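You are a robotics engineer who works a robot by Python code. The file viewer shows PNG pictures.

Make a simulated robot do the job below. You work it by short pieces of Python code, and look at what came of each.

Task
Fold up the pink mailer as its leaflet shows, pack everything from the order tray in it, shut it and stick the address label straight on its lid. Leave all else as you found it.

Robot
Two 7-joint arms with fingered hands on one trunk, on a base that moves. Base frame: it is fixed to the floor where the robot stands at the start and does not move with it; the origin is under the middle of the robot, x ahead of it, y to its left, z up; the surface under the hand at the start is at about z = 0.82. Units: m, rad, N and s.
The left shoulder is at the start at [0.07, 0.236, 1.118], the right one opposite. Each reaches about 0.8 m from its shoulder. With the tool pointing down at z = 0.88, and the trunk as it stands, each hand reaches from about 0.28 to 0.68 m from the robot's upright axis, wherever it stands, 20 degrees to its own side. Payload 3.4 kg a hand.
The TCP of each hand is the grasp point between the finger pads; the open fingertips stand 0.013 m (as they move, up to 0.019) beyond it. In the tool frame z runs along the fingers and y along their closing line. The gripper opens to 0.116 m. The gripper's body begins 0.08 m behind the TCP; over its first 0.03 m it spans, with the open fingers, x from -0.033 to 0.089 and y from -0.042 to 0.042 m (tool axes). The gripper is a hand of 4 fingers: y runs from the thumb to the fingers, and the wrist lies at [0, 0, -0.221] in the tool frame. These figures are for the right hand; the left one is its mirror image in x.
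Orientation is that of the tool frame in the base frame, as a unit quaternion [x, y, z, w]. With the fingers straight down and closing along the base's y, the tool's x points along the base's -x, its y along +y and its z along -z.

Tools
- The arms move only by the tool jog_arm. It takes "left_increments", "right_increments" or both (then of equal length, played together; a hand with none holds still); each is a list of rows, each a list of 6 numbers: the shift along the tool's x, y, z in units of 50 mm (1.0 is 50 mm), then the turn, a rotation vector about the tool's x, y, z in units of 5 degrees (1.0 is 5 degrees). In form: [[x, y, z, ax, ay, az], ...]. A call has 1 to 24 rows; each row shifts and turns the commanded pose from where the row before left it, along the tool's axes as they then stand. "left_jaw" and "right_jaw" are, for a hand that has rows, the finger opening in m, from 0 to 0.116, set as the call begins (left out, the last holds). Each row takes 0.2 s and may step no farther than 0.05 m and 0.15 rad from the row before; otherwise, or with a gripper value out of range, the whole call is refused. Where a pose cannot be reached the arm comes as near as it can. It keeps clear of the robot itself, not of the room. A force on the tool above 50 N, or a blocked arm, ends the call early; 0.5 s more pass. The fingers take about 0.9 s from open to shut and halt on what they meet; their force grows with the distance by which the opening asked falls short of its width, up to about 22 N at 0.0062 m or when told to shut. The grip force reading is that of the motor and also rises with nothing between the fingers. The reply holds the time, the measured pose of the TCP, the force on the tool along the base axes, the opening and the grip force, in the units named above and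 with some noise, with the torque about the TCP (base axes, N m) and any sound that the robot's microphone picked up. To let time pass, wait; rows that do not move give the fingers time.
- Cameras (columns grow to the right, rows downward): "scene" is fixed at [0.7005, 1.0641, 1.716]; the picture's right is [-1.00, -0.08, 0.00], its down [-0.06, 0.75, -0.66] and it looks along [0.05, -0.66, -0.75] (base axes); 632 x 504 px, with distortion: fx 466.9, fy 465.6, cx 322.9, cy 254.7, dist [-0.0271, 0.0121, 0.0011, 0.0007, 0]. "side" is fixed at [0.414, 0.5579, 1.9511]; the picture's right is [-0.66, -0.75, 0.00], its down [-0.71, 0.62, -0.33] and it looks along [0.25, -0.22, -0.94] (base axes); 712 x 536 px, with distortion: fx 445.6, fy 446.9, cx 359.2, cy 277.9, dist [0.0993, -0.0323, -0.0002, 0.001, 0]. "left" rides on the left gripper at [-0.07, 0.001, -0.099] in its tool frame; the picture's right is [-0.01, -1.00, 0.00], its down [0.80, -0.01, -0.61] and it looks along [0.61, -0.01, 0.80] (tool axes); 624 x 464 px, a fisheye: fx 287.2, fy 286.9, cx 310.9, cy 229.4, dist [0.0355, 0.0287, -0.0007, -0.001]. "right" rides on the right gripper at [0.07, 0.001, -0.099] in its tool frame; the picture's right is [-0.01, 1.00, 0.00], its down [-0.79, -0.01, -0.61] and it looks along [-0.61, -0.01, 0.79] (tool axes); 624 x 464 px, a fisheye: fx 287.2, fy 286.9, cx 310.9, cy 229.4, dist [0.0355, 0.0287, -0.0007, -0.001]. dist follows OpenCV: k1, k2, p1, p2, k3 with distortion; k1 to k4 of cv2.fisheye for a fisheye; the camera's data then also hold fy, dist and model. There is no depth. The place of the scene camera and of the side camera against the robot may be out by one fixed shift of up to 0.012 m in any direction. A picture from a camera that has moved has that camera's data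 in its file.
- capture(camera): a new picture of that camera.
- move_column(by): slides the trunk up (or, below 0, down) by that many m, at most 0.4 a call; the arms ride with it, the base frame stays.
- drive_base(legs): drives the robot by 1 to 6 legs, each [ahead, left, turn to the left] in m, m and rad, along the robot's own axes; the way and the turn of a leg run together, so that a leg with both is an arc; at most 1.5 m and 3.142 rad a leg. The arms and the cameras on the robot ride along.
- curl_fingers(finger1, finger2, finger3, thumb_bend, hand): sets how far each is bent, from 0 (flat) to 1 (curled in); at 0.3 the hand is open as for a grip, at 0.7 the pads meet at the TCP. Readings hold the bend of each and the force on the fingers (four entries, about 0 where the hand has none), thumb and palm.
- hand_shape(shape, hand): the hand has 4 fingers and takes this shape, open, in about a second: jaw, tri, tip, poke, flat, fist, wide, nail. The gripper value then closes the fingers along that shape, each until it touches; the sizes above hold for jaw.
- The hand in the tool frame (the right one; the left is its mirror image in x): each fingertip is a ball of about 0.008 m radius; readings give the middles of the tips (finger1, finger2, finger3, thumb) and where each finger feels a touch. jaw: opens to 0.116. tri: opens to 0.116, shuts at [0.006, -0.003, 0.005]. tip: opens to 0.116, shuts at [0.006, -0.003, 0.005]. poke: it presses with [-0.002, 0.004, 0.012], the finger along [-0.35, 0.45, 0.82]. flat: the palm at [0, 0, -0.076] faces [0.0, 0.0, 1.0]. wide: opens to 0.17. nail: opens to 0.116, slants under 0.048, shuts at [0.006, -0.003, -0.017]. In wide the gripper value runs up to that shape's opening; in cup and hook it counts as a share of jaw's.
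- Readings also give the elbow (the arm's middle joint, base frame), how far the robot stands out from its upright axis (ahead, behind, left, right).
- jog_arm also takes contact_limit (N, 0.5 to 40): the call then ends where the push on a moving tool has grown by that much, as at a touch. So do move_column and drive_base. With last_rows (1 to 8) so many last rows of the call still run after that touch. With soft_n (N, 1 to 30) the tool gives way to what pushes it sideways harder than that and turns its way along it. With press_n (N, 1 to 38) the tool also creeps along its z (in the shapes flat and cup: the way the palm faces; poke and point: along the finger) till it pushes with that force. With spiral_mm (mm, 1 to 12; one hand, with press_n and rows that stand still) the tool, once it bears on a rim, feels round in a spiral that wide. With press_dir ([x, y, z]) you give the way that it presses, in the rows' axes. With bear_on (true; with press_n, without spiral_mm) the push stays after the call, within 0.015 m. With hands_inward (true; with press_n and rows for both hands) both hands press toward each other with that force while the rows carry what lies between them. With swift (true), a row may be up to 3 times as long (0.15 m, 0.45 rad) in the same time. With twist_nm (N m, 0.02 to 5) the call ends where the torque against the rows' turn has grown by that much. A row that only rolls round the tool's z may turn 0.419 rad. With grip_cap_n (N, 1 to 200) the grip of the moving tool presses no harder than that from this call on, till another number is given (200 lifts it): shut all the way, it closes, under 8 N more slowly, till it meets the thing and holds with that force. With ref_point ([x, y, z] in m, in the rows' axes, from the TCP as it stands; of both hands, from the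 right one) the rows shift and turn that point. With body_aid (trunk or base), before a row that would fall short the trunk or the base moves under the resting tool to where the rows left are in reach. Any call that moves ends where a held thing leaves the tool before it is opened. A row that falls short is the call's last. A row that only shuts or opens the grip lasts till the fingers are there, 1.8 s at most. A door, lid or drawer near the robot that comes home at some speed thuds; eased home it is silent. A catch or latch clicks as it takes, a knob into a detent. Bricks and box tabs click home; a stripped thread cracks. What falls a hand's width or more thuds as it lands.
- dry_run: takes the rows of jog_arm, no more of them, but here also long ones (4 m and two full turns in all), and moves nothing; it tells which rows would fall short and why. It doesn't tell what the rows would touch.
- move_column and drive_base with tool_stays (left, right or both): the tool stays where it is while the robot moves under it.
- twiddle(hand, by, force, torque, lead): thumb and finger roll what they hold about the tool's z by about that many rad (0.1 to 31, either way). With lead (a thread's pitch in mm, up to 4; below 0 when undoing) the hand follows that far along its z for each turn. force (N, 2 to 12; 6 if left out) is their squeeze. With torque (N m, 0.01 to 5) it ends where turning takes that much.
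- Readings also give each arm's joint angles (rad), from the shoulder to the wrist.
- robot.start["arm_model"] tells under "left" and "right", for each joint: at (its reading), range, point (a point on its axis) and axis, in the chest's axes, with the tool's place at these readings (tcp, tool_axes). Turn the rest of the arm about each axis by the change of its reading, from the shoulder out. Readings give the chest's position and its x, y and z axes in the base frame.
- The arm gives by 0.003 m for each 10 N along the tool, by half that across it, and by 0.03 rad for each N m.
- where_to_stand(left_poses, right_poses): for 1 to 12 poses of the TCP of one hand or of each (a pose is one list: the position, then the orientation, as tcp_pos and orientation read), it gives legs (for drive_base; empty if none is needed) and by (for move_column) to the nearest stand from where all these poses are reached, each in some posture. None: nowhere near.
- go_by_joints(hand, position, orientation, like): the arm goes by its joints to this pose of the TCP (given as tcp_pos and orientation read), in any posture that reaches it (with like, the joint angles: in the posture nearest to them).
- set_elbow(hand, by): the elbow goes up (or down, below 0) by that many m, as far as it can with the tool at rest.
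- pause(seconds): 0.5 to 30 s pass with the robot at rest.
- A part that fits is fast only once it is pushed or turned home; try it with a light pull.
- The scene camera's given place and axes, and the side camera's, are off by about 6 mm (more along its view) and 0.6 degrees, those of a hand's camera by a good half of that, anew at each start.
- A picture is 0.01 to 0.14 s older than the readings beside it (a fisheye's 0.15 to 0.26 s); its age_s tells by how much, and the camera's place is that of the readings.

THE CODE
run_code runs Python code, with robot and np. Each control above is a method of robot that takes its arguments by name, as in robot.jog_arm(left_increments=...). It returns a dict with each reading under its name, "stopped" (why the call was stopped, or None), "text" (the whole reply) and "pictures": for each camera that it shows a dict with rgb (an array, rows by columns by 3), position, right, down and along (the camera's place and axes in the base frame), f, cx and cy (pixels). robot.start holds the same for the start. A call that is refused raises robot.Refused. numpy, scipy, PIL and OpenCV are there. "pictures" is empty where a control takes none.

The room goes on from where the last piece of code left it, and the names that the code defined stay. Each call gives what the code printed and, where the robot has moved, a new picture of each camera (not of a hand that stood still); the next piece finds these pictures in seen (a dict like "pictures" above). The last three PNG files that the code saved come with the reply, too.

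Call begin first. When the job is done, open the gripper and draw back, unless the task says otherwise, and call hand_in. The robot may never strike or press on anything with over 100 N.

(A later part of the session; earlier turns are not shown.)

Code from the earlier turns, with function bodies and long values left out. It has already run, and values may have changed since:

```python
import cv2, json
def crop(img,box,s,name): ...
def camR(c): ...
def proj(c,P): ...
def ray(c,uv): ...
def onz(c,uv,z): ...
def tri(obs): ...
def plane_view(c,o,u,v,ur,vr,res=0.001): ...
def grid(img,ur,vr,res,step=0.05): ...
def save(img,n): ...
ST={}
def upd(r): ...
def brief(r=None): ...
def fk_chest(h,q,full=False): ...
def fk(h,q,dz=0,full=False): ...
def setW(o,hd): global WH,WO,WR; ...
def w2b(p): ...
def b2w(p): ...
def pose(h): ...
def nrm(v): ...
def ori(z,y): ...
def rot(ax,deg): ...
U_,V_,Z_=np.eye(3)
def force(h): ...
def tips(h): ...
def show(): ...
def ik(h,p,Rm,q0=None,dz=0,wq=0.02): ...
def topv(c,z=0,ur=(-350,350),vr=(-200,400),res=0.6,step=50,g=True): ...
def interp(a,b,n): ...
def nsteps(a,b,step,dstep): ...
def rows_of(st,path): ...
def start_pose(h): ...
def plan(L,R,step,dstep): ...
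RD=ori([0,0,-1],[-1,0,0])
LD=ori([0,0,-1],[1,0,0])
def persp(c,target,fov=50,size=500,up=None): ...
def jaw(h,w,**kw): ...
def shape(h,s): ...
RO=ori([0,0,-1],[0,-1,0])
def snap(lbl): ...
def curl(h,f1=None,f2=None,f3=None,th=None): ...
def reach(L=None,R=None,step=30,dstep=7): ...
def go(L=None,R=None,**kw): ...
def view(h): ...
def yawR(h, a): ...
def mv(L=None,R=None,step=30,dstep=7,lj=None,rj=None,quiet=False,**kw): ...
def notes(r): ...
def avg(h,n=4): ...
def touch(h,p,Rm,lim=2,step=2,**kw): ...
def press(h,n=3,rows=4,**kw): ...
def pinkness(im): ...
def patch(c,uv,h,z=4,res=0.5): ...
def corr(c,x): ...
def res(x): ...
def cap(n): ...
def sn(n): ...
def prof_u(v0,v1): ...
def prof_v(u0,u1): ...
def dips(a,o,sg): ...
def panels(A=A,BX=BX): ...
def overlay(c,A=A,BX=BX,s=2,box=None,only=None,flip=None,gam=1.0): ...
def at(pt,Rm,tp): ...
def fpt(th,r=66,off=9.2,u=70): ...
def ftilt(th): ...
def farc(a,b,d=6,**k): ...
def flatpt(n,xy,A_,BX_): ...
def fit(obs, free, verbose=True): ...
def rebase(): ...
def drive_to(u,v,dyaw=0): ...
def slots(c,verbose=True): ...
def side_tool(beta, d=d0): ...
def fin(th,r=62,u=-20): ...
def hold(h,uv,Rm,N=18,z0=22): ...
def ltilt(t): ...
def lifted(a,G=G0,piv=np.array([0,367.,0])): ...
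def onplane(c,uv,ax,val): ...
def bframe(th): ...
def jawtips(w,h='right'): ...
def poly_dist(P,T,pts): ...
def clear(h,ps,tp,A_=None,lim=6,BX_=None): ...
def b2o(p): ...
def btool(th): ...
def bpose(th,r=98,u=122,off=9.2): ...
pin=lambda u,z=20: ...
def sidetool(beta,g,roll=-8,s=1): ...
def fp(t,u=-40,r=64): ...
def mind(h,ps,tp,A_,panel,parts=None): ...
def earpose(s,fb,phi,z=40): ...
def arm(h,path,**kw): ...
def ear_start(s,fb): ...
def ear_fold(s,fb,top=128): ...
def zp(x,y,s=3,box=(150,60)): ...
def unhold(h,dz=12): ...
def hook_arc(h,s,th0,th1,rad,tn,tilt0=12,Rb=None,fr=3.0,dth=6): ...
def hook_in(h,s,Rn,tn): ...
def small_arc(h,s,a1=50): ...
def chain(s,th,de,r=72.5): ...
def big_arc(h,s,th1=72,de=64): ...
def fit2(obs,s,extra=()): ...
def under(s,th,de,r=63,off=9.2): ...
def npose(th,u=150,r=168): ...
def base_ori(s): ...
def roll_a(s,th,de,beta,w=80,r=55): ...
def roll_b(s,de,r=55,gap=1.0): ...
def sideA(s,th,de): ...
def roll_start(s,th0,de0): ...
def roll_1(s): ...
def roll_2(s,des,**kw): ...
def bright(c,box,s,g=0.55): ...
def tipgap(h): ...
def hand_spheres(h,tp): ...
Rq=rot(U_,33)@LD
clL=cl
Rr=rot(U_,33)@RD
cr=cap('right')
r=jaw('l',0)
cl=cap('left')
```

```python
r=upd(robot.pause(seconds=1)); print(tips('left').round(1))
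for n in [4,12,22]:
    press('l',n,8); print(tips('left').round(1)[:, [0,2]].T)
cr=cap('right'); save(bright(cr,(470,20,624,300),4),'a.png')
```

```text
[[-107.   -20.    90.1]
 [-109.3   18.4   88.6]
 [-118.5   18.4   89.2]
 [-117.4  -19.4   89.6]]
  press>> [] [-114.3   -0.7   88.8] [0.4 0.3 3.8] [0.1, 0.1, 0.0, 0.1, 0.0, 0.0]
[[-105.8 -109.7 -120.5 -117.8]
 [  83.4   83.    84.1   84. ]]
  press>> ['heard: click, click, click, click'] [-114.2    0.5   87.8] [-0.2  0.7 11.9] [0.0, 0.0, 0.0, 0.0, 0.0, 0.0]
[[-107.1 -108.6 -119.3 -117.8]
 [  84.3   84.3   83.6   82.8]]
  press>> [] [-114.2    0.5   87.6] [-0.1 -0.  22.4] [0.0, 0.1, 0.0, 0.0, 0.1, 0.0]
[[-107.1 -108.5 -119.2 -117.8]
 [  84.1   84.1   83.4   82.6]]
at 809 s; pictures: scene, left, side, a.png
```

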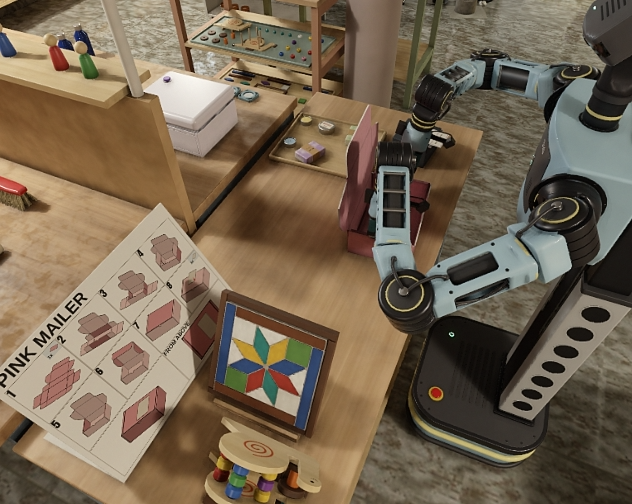

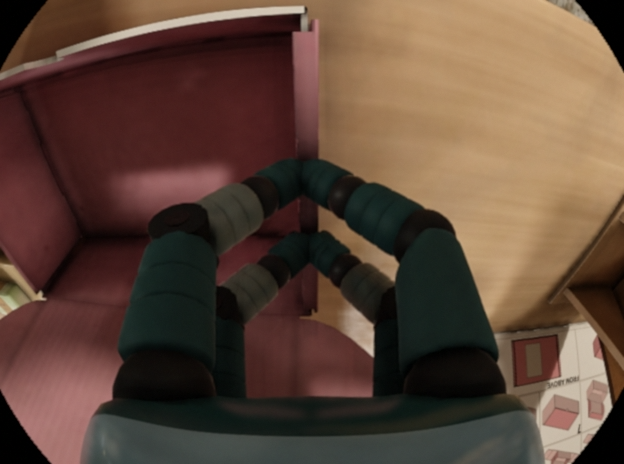

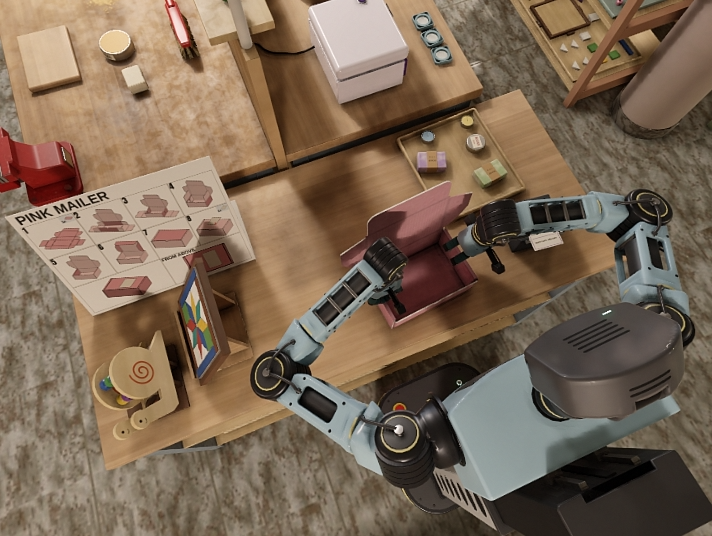

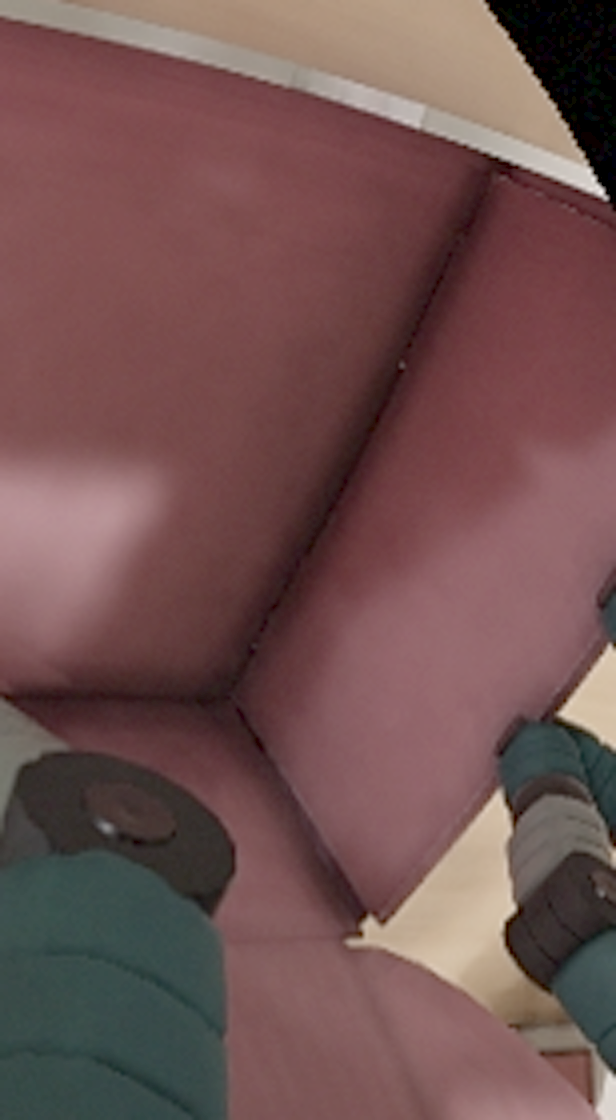

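```python
r=mv(R=[([113.5,0,100],RD)],rj=0,step=8); r=upd(robot.pause(seconds=1)); print(notes(r))
go(R=[([113.5,0,93],RD)],step=5)
for n in [4,12,20]:
    press('r',n,6); print(tips('right').round(1)[:, [0,2]].T)
r=mv(L=[([-114,0,100],LD)],R=[([114,0,100],RD)],step=3)
r=mv(L=[([-114,0,110],LD)],R=[([114,0,110],RD)],step=3,lj=50,rj=50)
go(L=[([-115,10,85],Rq),([-115,10,42],Rq)],R=[([115,10,85],Rr),([115,10,42],Rr)],step=12,contact_limit=6)
cr=cap('right'); cl=cap('left')
save(np.hstack([cv2.resize(cl['rgb'][::-1,::-1][130:380,220:420],None,fx=3,fy=3,interpolation=cv2.INTER_CUBIC),(255*(cv2.resize(cr['rgb'][::-1,::-1][130:380,220:420],None,fx=3,fy=3,interpolation=cv2.INTER_CUBIC)/255)**0.6).astype(np.uint8)]),'a.png')
```

```text
r p [114.    2.6  99. ] err [ 0.5  2.6 -1. ] 0.6deg F [ 0.  -0.4 -0.6] w 0.3 ff [0.0, 0.1, 0.1, 0.1, 0.0, 0.1] q [ 1.2   0.67 -1.22  2.   -1.79  1.78  2.76]
[]
  r p [112.5  -2.2  92.4] err [-1.  -2.2 -0.6] 0.3deg F [-0.1  0.7  0.5] w 0.3 ff [0.0, 0.0, 0.0, 0.0, 0.0, 0.1] q [ 1.19  0.67 -1.24  2.02 -1.81  1.78  2.78]
  press>> [] [113.7  -2.8  90.2] [0.2 1.3 4.9] [0.0, 0.1, 0.0, 0.1, 0.0, 0.0]
[[108.2 109.7 118.7 117.3]
 [ 85.6  87.1  87.7  86.6]]
  press>> [] [114.6  -3.6  88.8] [ 0.9  0.9 12. ] [0.1, 0.0, 0.0, 0.0, 0.0, 0.1]
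[[106.8 110.6 119.6 117.8]
 [ 83.9  85.7  86.2  86.1]]
  press>> [] [114.8  -2.7  87.9] [ 3.7  0.8 20.2] [0.0, 0.0, 0.0, 0.0, 0.0, 0.0]
[[107.  110.7 119.7 117.1]
 [ 83.1  84.7  85.2  85.6]]
  l p [-115.4   -0.9   91.2] err [-1.4 -0.9 -8.8] 0.5deg F [ 0.6  0.5 -0.2] w 0.0 ff [0.1, 0.0, 0.1, 0.1, 0.1, 0.0] q [ 1.06  0.68 -1.11  2.08 -1.86  1.86  2.9 ]
  r p [113.    0.7  91.8] err [-1.   0.7 -8.2] 0.2deg F [-0.7 -1.1  0.8] w 0.3 ff [0.0, 0.0, 0.0, 0.1, 0.0, 0.0] q [ 1.19  0.67 -1.23  2.02 -1.81  1.78  2.78]
  l p [-113.1    0.   110. ] err [0.9 0.  0. ] 0.3deg F [-0.1 -0.   0.5] w 49.7 ff [0.0, 0.1, 0.0, 0.1, 0.0, 0.0] q [ 1.17  0.7  -1.17  2.09 -1.78  1.83  2.93]
  r p [112.   -0.7 110.3] err [-2.  -0.7  0.3] 0.2deg F [ 0.2 -0.   0.6] w 49.6 ff [0.0, 0.0, 0.1, 0.0, 0.1, 0.0] q [ 1.21  0.67 -1.21  2.02 -1.77  1.81  2.79]
  l p [-116.1    9.9   42.6] err [-1.1 -0.1  0.6] 0.3deg F [ 0.1 -0.5  0.1] w 49.7 ff [0.0, 0.0, 0.0, 0.0, 0.0, 0.0] q [ 0.8   0.78 -1.3   2.39 -2.73  1.7   3.02]
  r p [116.6   8.9  42.6] err [ 1.6 -1.1  0.6] 0.3deg F [0.1 0.1 0.3] w 49.6 ff [0.0, 0.0, 0.0, 0.1, 0.1, 0.1] q [ 1.02  0.84 -1.48  2.36 -2.63  1.52  3.  ]
at 824 s; pictures: scene, right, left, side, a.png
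```

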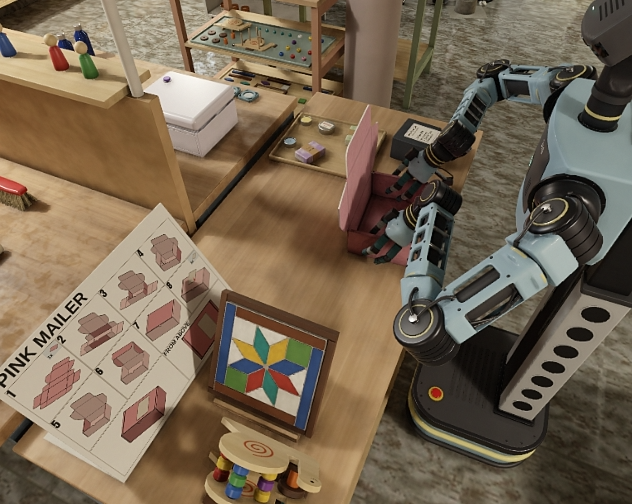

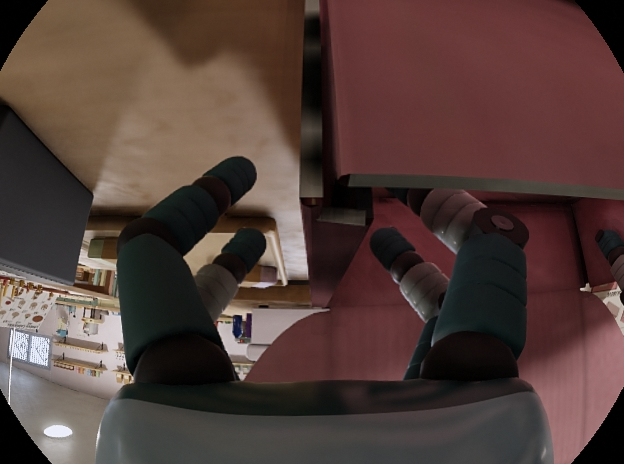

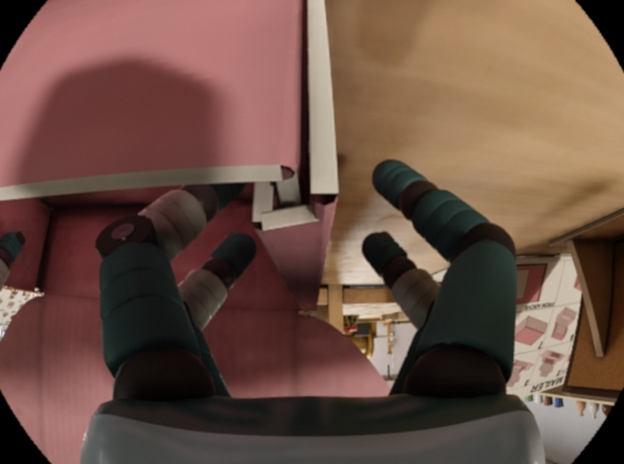

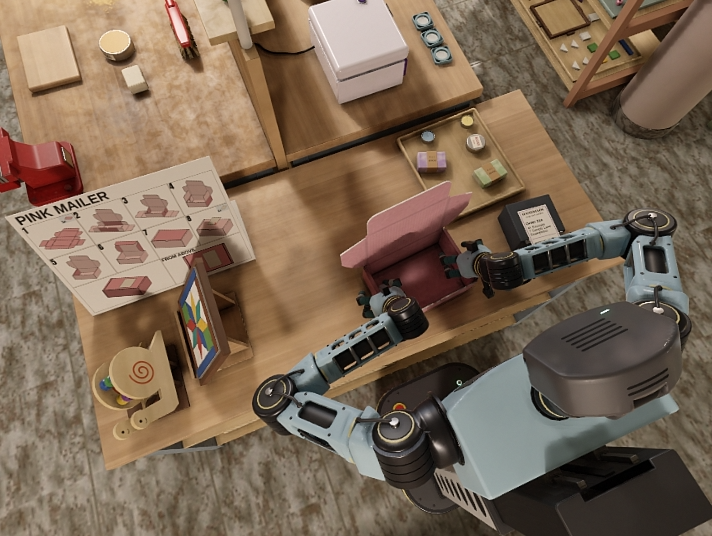

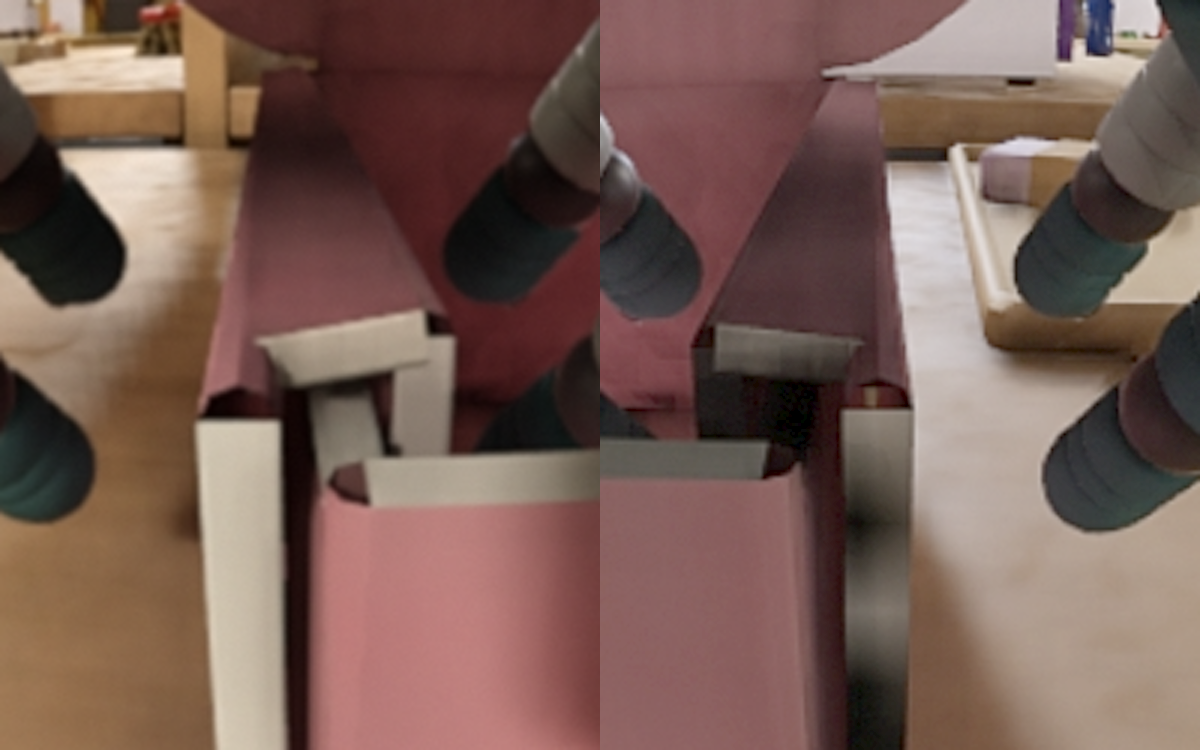

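```python
go(L=[([-115,10,85],Rq),([-114,0,110],LD)],R=[([115,10,85],Rr),([115,0,120],RD)],step=15)
r=jaw('l',0); r=upd(robot.pause(seconds=0.6))
go(L=[([-114,0,93],LD)],step=6)
for n in [4,12]:
    press('l',n,6)
r=mv(L=[([-114,0,125],LD)],step=5)
```

```text
l p [-112.3   -0.9  109.9] err [ 1.7 -0.9 -0.1] 0.5deg F [-0.5  0.1 -0.3] w 49.7 ff [0.1, 0.1, 0.0, 0.0, 0.0, 0.0] q [ 1.03  0.65 -1.01  2.09 -1.86  1.94  2.9 ]
  r p [115.2  -1.2 118.2] err [ 0.2 -1.2 -1.8] 0.2deg F [ 0.8 -0.3 -0.3] w 49.6 ff [0.1, 0.1, 0.0, 0.1, 0.1, 0.1] q [ 1.22  0.67 -1.18  2.02 -1.75  1.83  2.79]
  l p [-113.9    0.5   93.7] err [0.1 0.5 0.7] 0.3deg F [-0.3 -0.2 -0.6] w 0.1 ff [0.0, 0.0, 0.0, 0.0, 0.0, 0.1] q [ 1.04  0.67 -1.09  2.08 -1.88  1.88  2.89]
  press>> [] [-114.     0.6   87.3] [0.5 0.4 4.9] [0.0, 0.1, 0.1, 0.0, 0.0, 0.1]
  press>> [] [-115.1    0.7   88. ] [ 0.1 -1.1 12.2] [0.0, 0.1, 0.1, 0.0, 0.0, 0.0]
  l p [-113.8    0.5  121. ] err [ 0.2  0.5 -4. ] 0.2deg F [0.  0.  0.4] w 0.1 ff [0.0, 0.0, 0.0, 0.0, 0.1, 0.0] q [ 1.21  0.71 -1.18  2.08 -1.74  1.83  2.93]
at 836 s; pictures: scene, right, left, side
```

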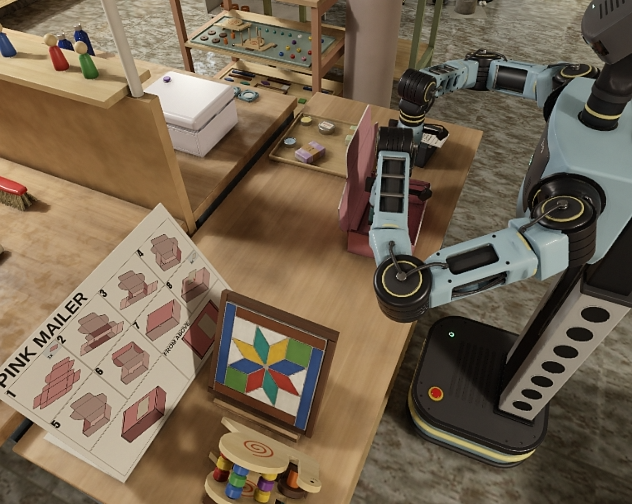

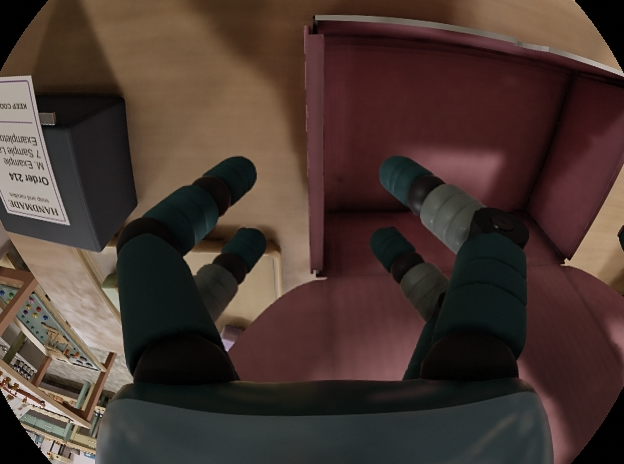

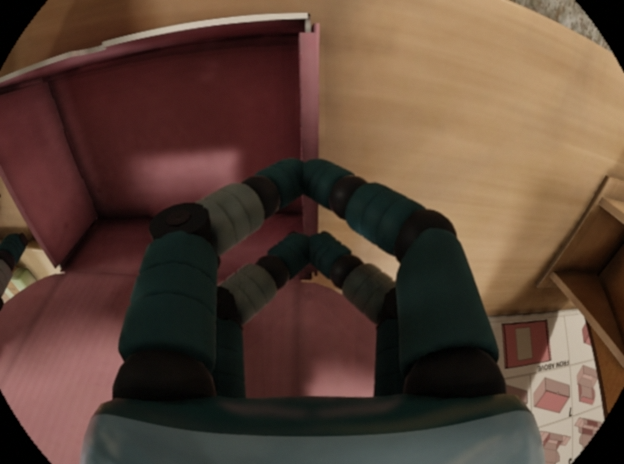

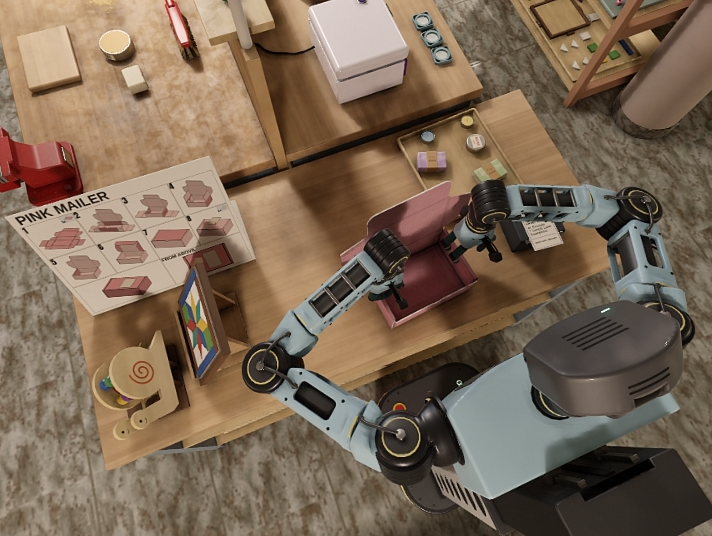

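```python
go(L=[([-150,-60,200],yawR('left',45))],R=[([180,-60,200],yawR('right',45))],step=30,lj=60,rj=60)
cs=cap('scene'); cd=cap('side')
print(ST['stands out'],b2w([*ST['robot x, y, heading'][:2],0]),b2w([0,0,0]))
save(topv(cs,-822+200,(-500,900),(-900,200),1.6,100),'a.png')
save(topv(cd,0,(-300,800),(-400,550),1.1,100),'b.png')
```

```text
l p [-149.4  -61.1  198.5] err [ 0.6 -1.1 -1.5] 0.7deg F [-0.3  0.3 -0.9] w 59.4 ff [0.1, 0.0, 0.1, 0.1, 0.0, 0.1] q [ 1.51  0.91 -1.22  2.33 -1.39  1.82  2.29]
  r p [179.8 -62.  198.6] err [-0.2 -2.  -1.4] 0.3deg F [-0.2 -0.3 -0.2] w 59.2 ff [0.0, 0.1, 0.0, 0.0, 0.1, 0.0] q [ 1.46  1.   -1.16  2.28 -1.41  1.85  2.02]
[0.419, 0.263, 0.503, 0.52] [ -19.4871 -397.8743 -822.    ] [ 321.0603 -523.962  -822.    ]
at 838 s; pictures: scene, right, left, side, a.png, b.png
```

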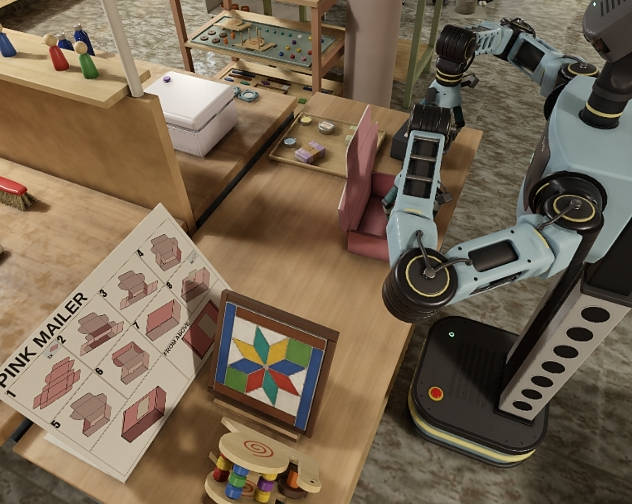

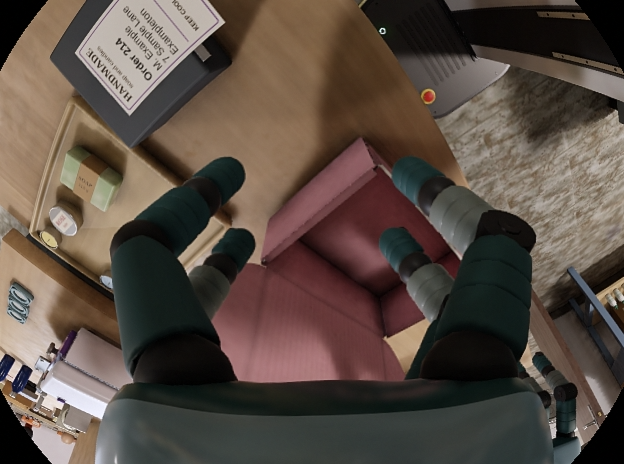

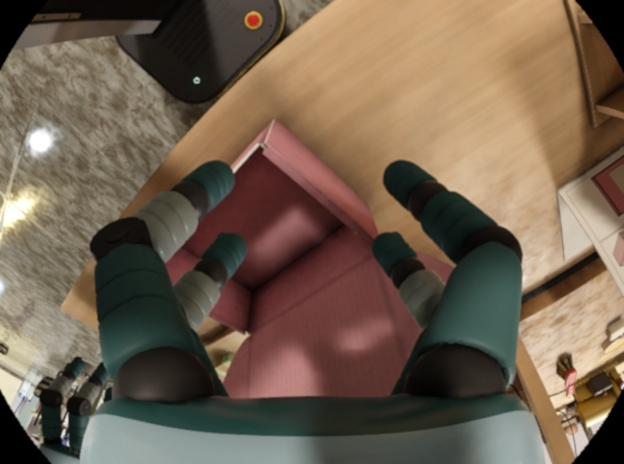

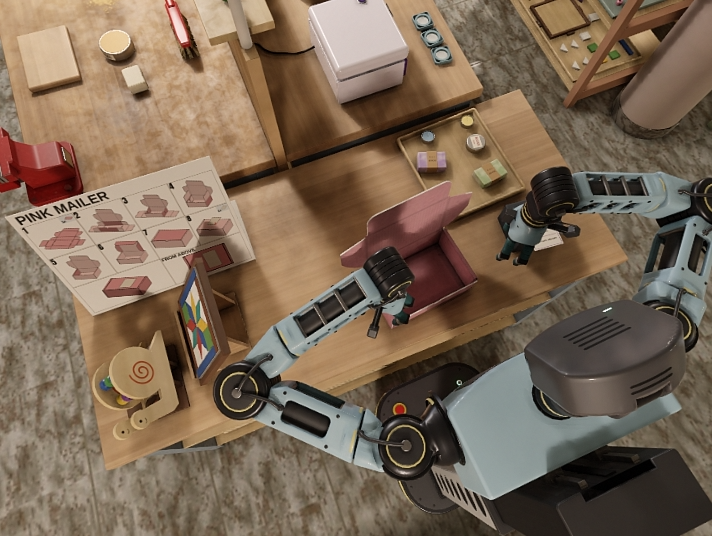

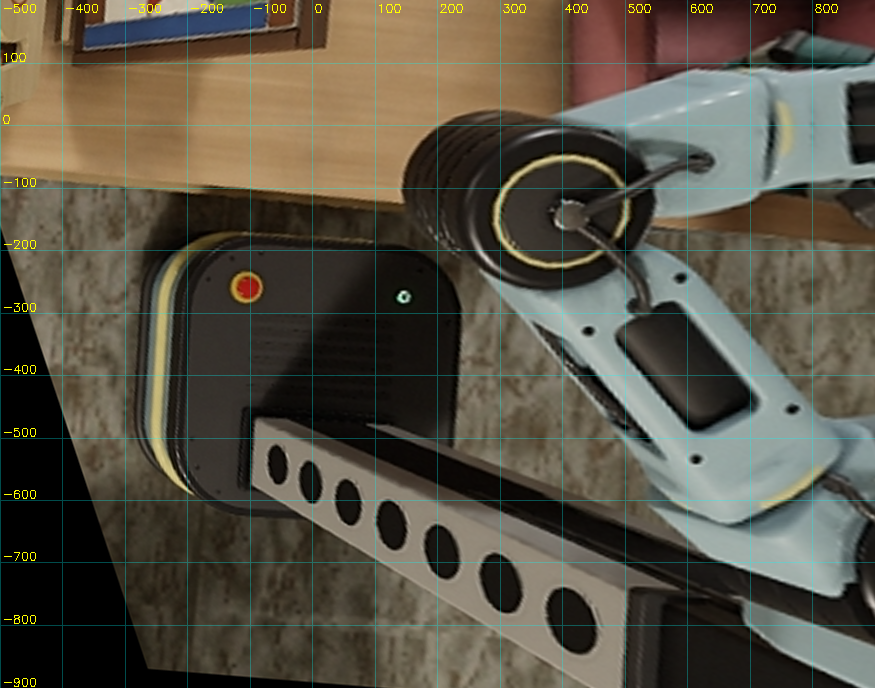

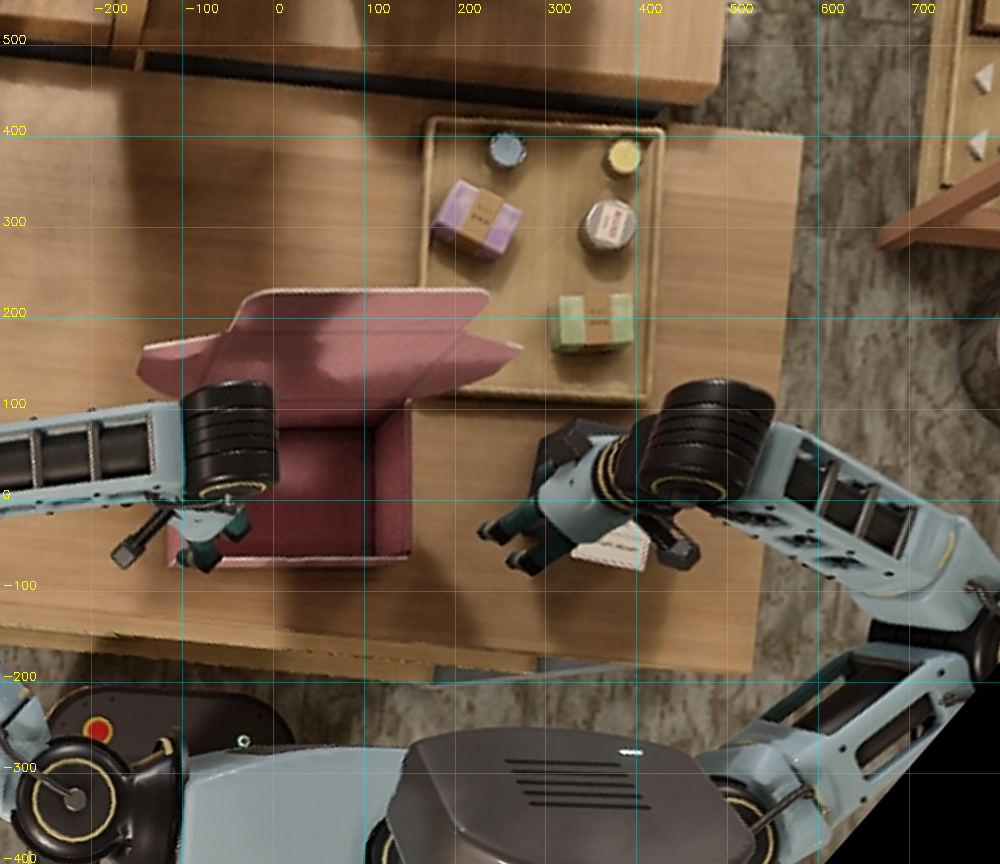

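```python
r=upd(robot.move_column(by=0.10)); print(notes(r),ST['chest position'])
go(L=[([-330,-120,330],yawR('left',0)),([-520,-250,340],yawR('left',-70))],step=40,dstep=8)
cl=cap('left'); save(cl['rgb'],'a.png'); print(ST['stands out'],b2w(ST['left_elbow']))
save(topv(cl,-822,(-900,1200),(-1700,0),2.5,200),'b.png')
```

```text
[] [0.2074, 0.2998, 1.2622]
  l p [-522.3 -249.5  337.9] err [-2.3  0.5 -2.1] 0.5deg F [ 0.3 -1.6 -0.8] w 59.4 ff [0.0, 0.0, 0.0, 0.1, 0.1, 0.1] q [ 1.71  2.55 -1.21  2.27 -1.37  1.98 -1.43]
[0.418, 0.263, 0.582, 0.519] [-441.4876 -516.5183  436.4   ]
at 844 s; pictures: scene, right, left, side, a.png, b.png
```

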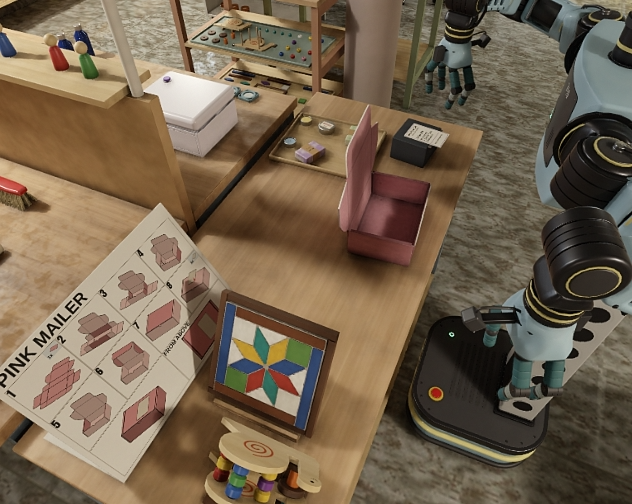

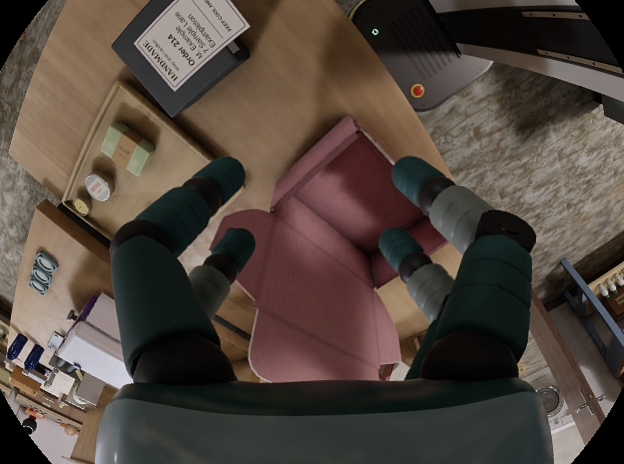

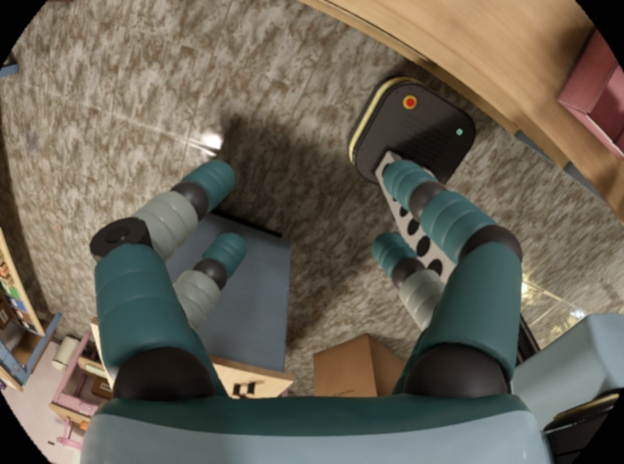

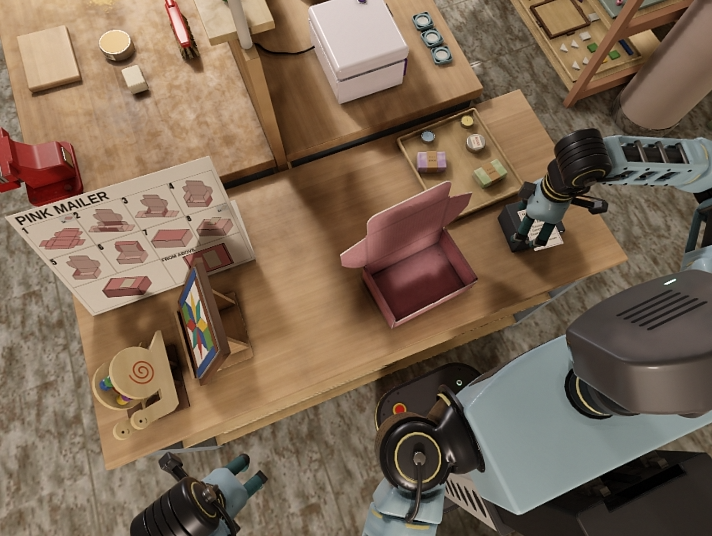

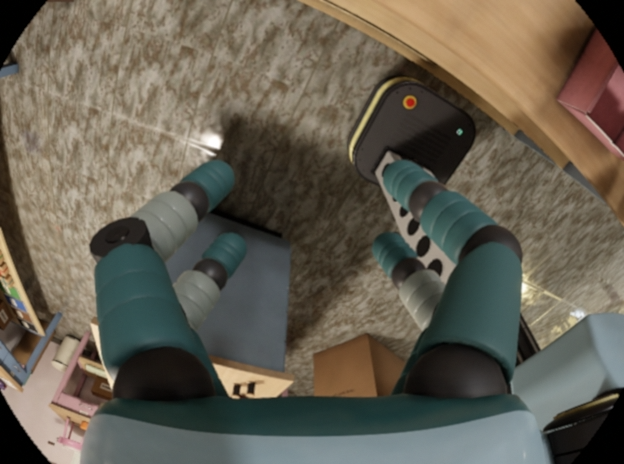

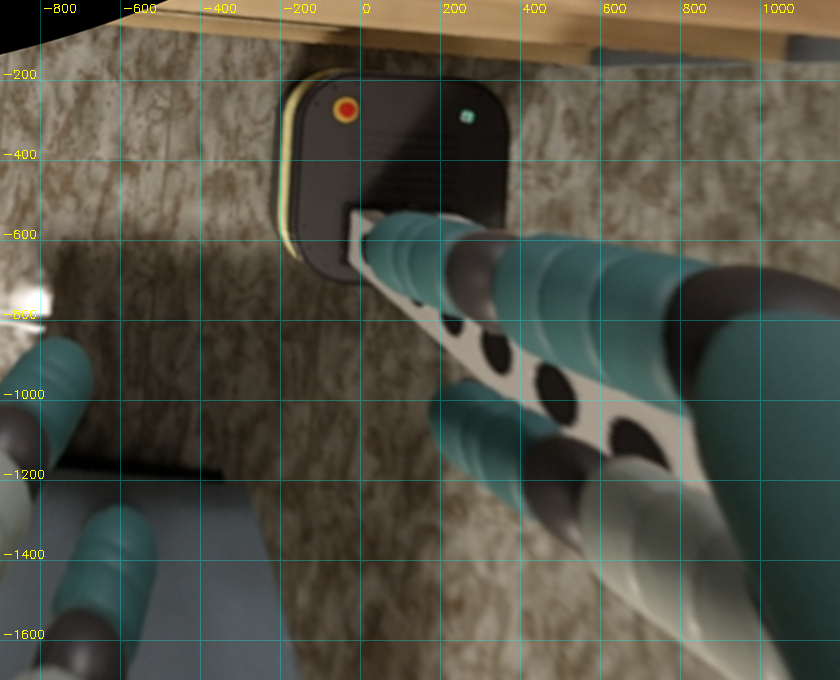

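```python
go(L=[([-330,-120,330],yawR('left',0)),([-160,-90,310],yawR('left',30))],step=40,dstep=8)
print(ST['stands out'])
drive_to(-19,-540)
drive_to(390,-560)
drive_to(390,-560,86.5)
print(ST['stands out'],b2w(ST['right_elbow']),pose('right')[0],pose('left')[0])
```

```text
DRY: left hand would fall short: row 7, 8, 9, 10, 11, 12, 13, 14, 15, 16, 17 (row 7: joint 4 at its end (1 is at the shoulder); short by 0.011 m and 0.052 rad; another posture of the arm reaches the last pose; with body_aid the robot looks for a place from which the rows are in reach)
left fingertips at the last pose, as now bent (base frame): [[0.497, 0.367, 1.128], [0.508, 0.331, 1.129], [0.581, 0.352, 1.128], [0.57, 0.388, 1.128]]
Traceback (most recent call last):
  File "code107", line 1, in <module>
    go(L=[([-330,-120,330],yawR('left',0)),([-160,-90,310],yawR('left',30))],step=40,dstep=8)
    ~~^^^^^^^^^^^^^^^^^^^^^^^^^^^^^^^^^^^^^^^^^^^^^^^^^^^^^^^^^^^^^^^^^^^^^^^^^^^^^^^^^^^^^^^
  File "code13", line 10, in go
    if not reach(L,R): raise RuntimeError('not in reach')
                       ^^^^^^^^^^^^^^^^^^^^^^^^^^^^^^^^^^
RuntimeError: not in reach
at 844 s; pictures: scene, side
```

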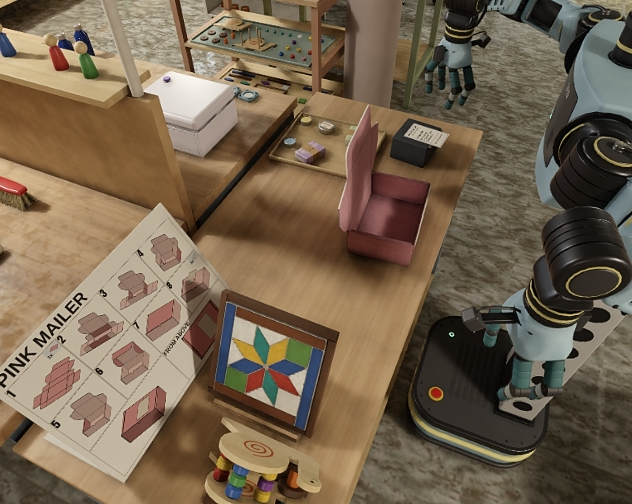

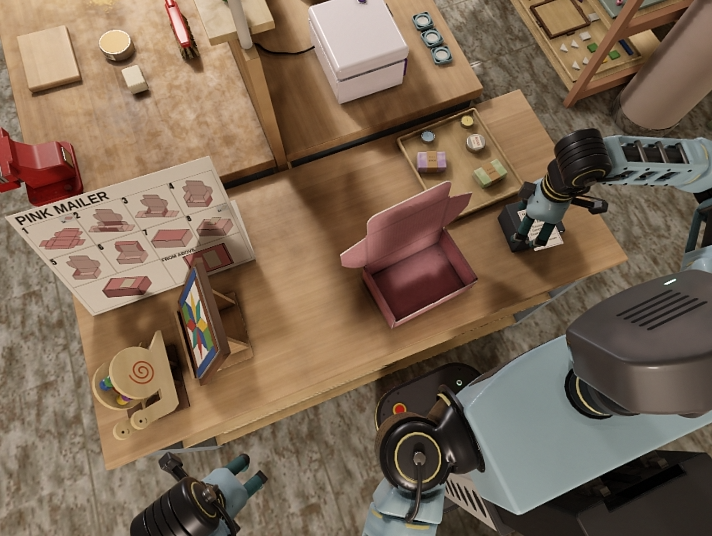

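```python
go(L=[([-450,-120,345],yawR('left',-35)),([-330,-50,335],yawR('left',0)),([-170,-60,310],yawR('left',30))],step=40,dstep=8)
print(ST['stands out'])
drive_to(-19,-540)
drive_to(390,-560)
drive_to(390,-560,86.5)
print(ST['stands out'],b2w(ST['right_elbow']),pose('right')[0],pose('left')[0])
```

```text
l p [-169.5  -58.3  312.5] err [0.5 1.7 2.5] 0.4deg F [-0.2 -0.1  0. ] w 59.4 ff [0.0, 0.1, 0.0, 0.1, 0.1, 0.0] q [ 1.44  0.96 -1.12  2.34 -1.39  1.87  1.97]
[0.418, 0.263, 0.516, 0.519]
[] None [ -24. -542. -822.] -0.004492197102129886
[] None [ 396. -559. -822.] 0.6257613775417762
[] None [ 389. -563. -822.] 88.11641669401847
[0.418, 0.263, 0.516, 0.52] [ 161.693  -101.1917  429.3   ] [  46.3034 -367.9873  299.3   ] [  53.2611 -715.9403  311.1   ]
at 858 s; pictures: scene, right, left, side
```

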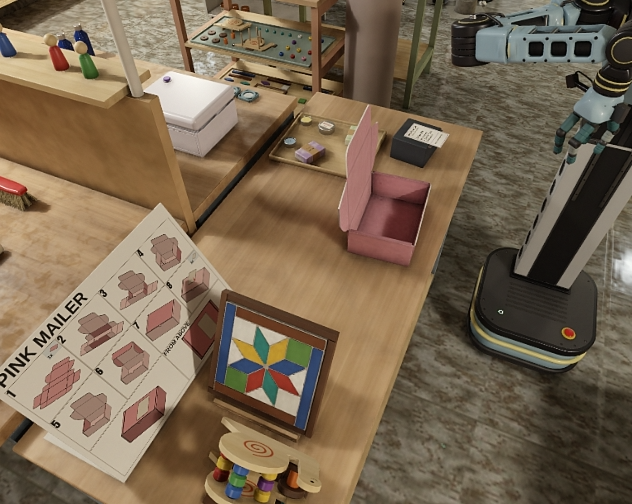

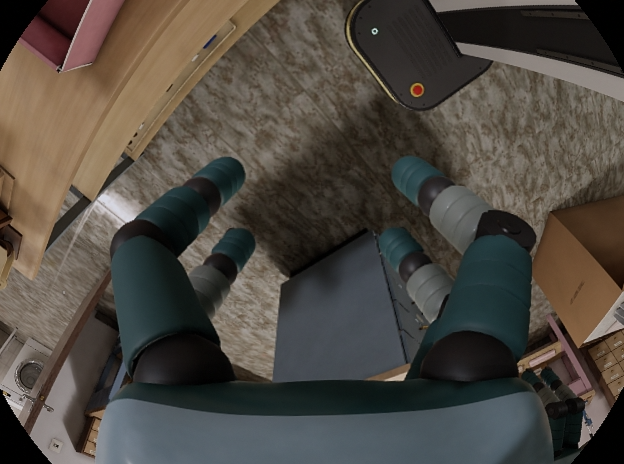

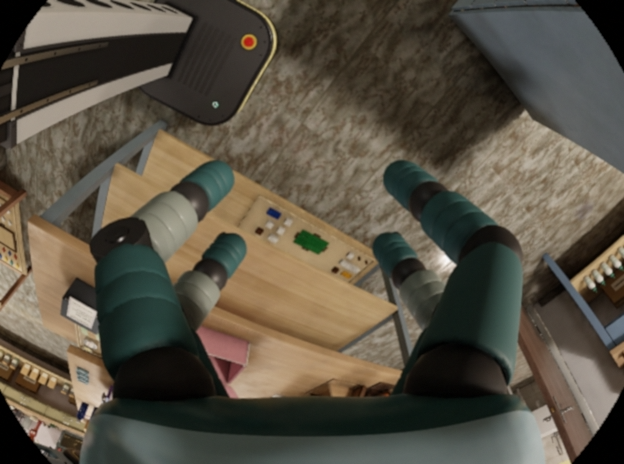

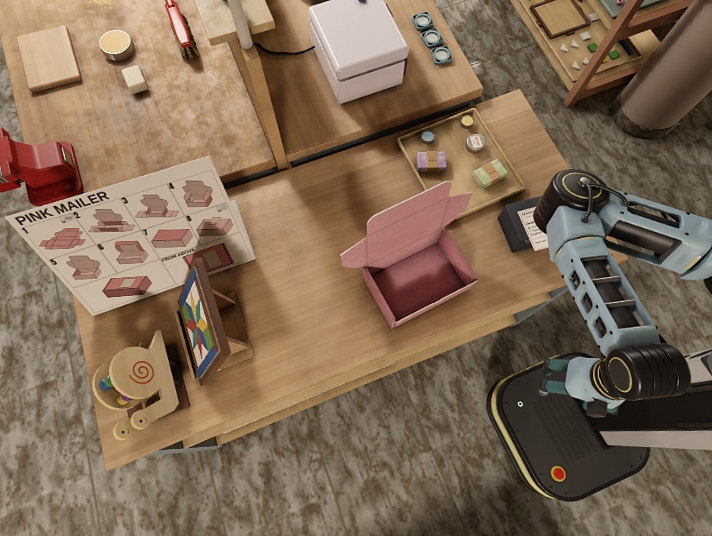

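```python
cl=cap('left')
save(bright(cl,(20,60,320,300),4,0.8),'a.png')
save(topv(cl,-822,(-700,900),(-800,300),1.8,100),'b.png')
print(b2w(onz(cl,[(163,125)],0.0)[0]))
```

```text
[ 485.1954 -139.0235 -822.    ]
at 858 s; pictures: a.png, b.png
```

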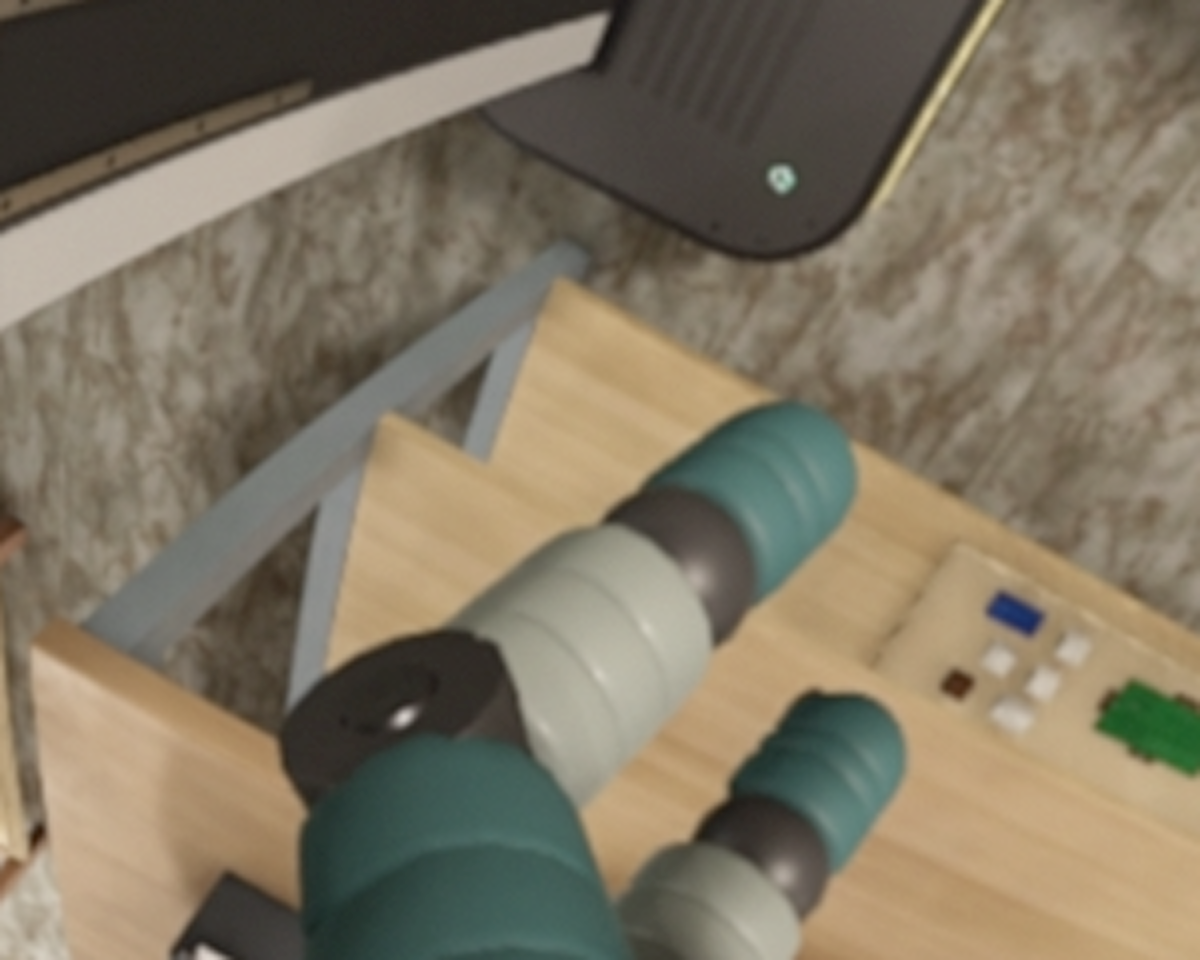

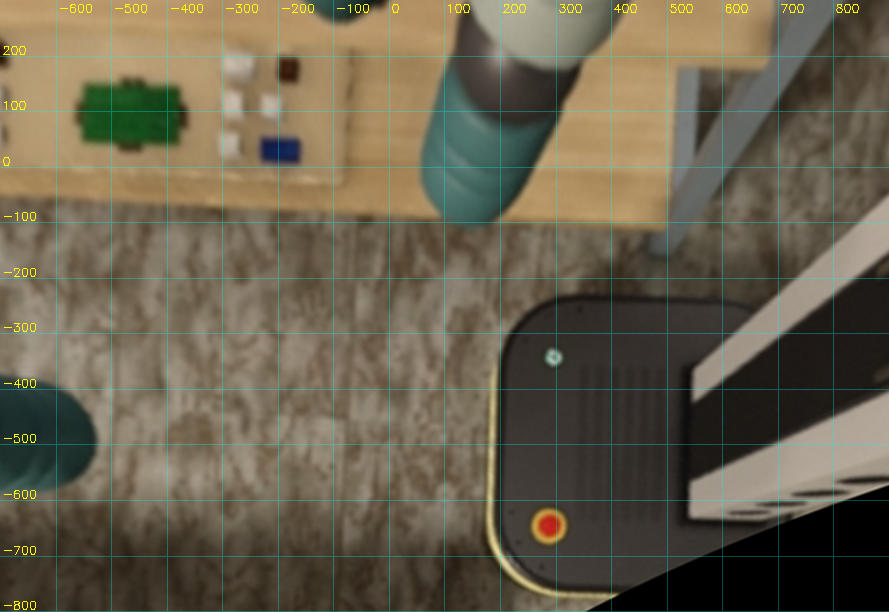

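```python
drive_to(380,-428,87)
cl=cap('left'); save(topv(cl,-822+180,(-300,900),(-800,100),1.5,100),'b.png')
print(ST['stands out'],b2w(ST['right_elbow']),pose('right')[0],ST['right_joint angles'])
for dz in [0,-0.1,-0.16]:
  for nm,p,a in [('box',[0,20,20],0),('box',[0,20,20],90),('box',[0,20,20],-90),('yel',[378,372,15],0),('yel',[378,372,15],-90),('blue',[250,379,15],0),('green',[340,188,15],0),('above box',[0,0,130],0)]:
    q,e1,e2=ik('right',p,yawR('right',a),None,dz); print(dz,nm,a,q.round(2),round(e1,1),round(e2,1))
```

```text
['stops so far: 1', "stopped in leg 1: the robot was blocked (the scanner: something stands in the base's way); the commanded pose is now the measured one"] stopped in leg 1: the robot was blocked (the scanner: something stands in the base's way); the commanded pose is now the measured one [ 382. -431. -822.] 88.17371247353158
[0.418, 0.263, 0.516, 0.519] [153.6328  27.749  427.8   ] [  38.2693 -239.9681  299.2   ] [1.375, 0.988, -1.107, 2.295, -1.454, 1.866, 2.021]
0 box 0 [ 0.89  1.35 -1.44  1.64 -1.77  1.05  1.87] 0.0 0.0
0 box 90 [ 1.75  1.2  -2.55  1.46 -1.11  0.81  2.98] 4.8 11.9
0 box -90 [ 0.92  1.35 -1.47  1.64 -1.77  1.04  0.31] 0.0 0.1
0 yel 0 [-0.43  1.24 -0.44  0.19 -0.73  1.02 -0.03] 5.3 5.9
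0 yel -90 [-0.45  1.24 -0.36  0.2  -0.81  1.03 -1.6 ] 5.3 5.9
0 blue 0 [ 0.18  1.25 -0.82  0.2  -1.02  1.01  0.22] 6.9 7.6
0 green 0 [ 1.44  2.26 -2.26  1.64 -1.52  0.78  0.87] 0.0 0.1
0 above box 0 [ 1.08  1.5  -1.36  1.89 -1.7   1.31  1.94] 0.0 0.0
-0.1 box 0 [ 1.06  1.51 -1.38  1.83 -1.69  1.28  1.88] 0.0 0.0
-0.1 box 90 [ 2.12  1.42 -2.55  1.62 -1.26  1.17  2.98] 6.9 16.3
-0.1 box -90 [ 1.07  1.51 -1.38  1.83 -1.69  1.28  0.31] 0.0 0.1
-0.1 yel 0 [ 2.11  1.92 -2.19  0.43 -1.56  1.36  0.11] 0.5 0.6
-0.1 yel -90 [ 2.1   1.93 -2.18  0.44 -1.55  1.35 -1.46] 0.5 0.6
-0.1 blue 0 [ 0.44  1.43 -1.11  0.22 -0.94  1.29  0.21] 1.1 1.4
-0.1 green 0 [ 1.42  2.5  -1.92  1.83 -1.57  1.12  0.85] 0.0 0.1
-0.1 above box 0 [ 1.24  1.55 -1.23  1.95 -1.57  1.58  1.94] 0.0 0.0
-0.16 box 0 [ 1.16  1.56 -1.31  1.89 -1.62  1.44  1.87] 0.0 0.0
-0.16 box 90 [-0.49  2.54 -0.33  1.89 -0.57  0.64  2.98] 0.1 0.2
-0.16 box -90 [ 1.17  1.56 -1.31  1.89 -1.62  1.44  0.3 ] 0.0 0.1
-0.16 yel 0 [ 1.69  1.96 -1.85  0.59 -1.46  1.44  0.18] 0.2 0.2
-0.16 yel -90 [ 1.71  1.96 -1.84  0.6  -1.48  1.44 -1.39] 0.2 0.3
-0.16 blue 0 [ 1.1   1.62 -1.63  0.43 -1.07  1.37  0.3 ] 0.3 0.4
-0.16 green 0 [ 1.19  2.55 -1.73  1.89 -1.38  1.13  0.82] 0.1 0.1
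-0.16 above box 0 [ 1.33  1.53 -1.14  1.93 -1.51  1.76  1.94] 0.0 0.0
at 864 s; pictures: scene, right, left, side, b.png
```

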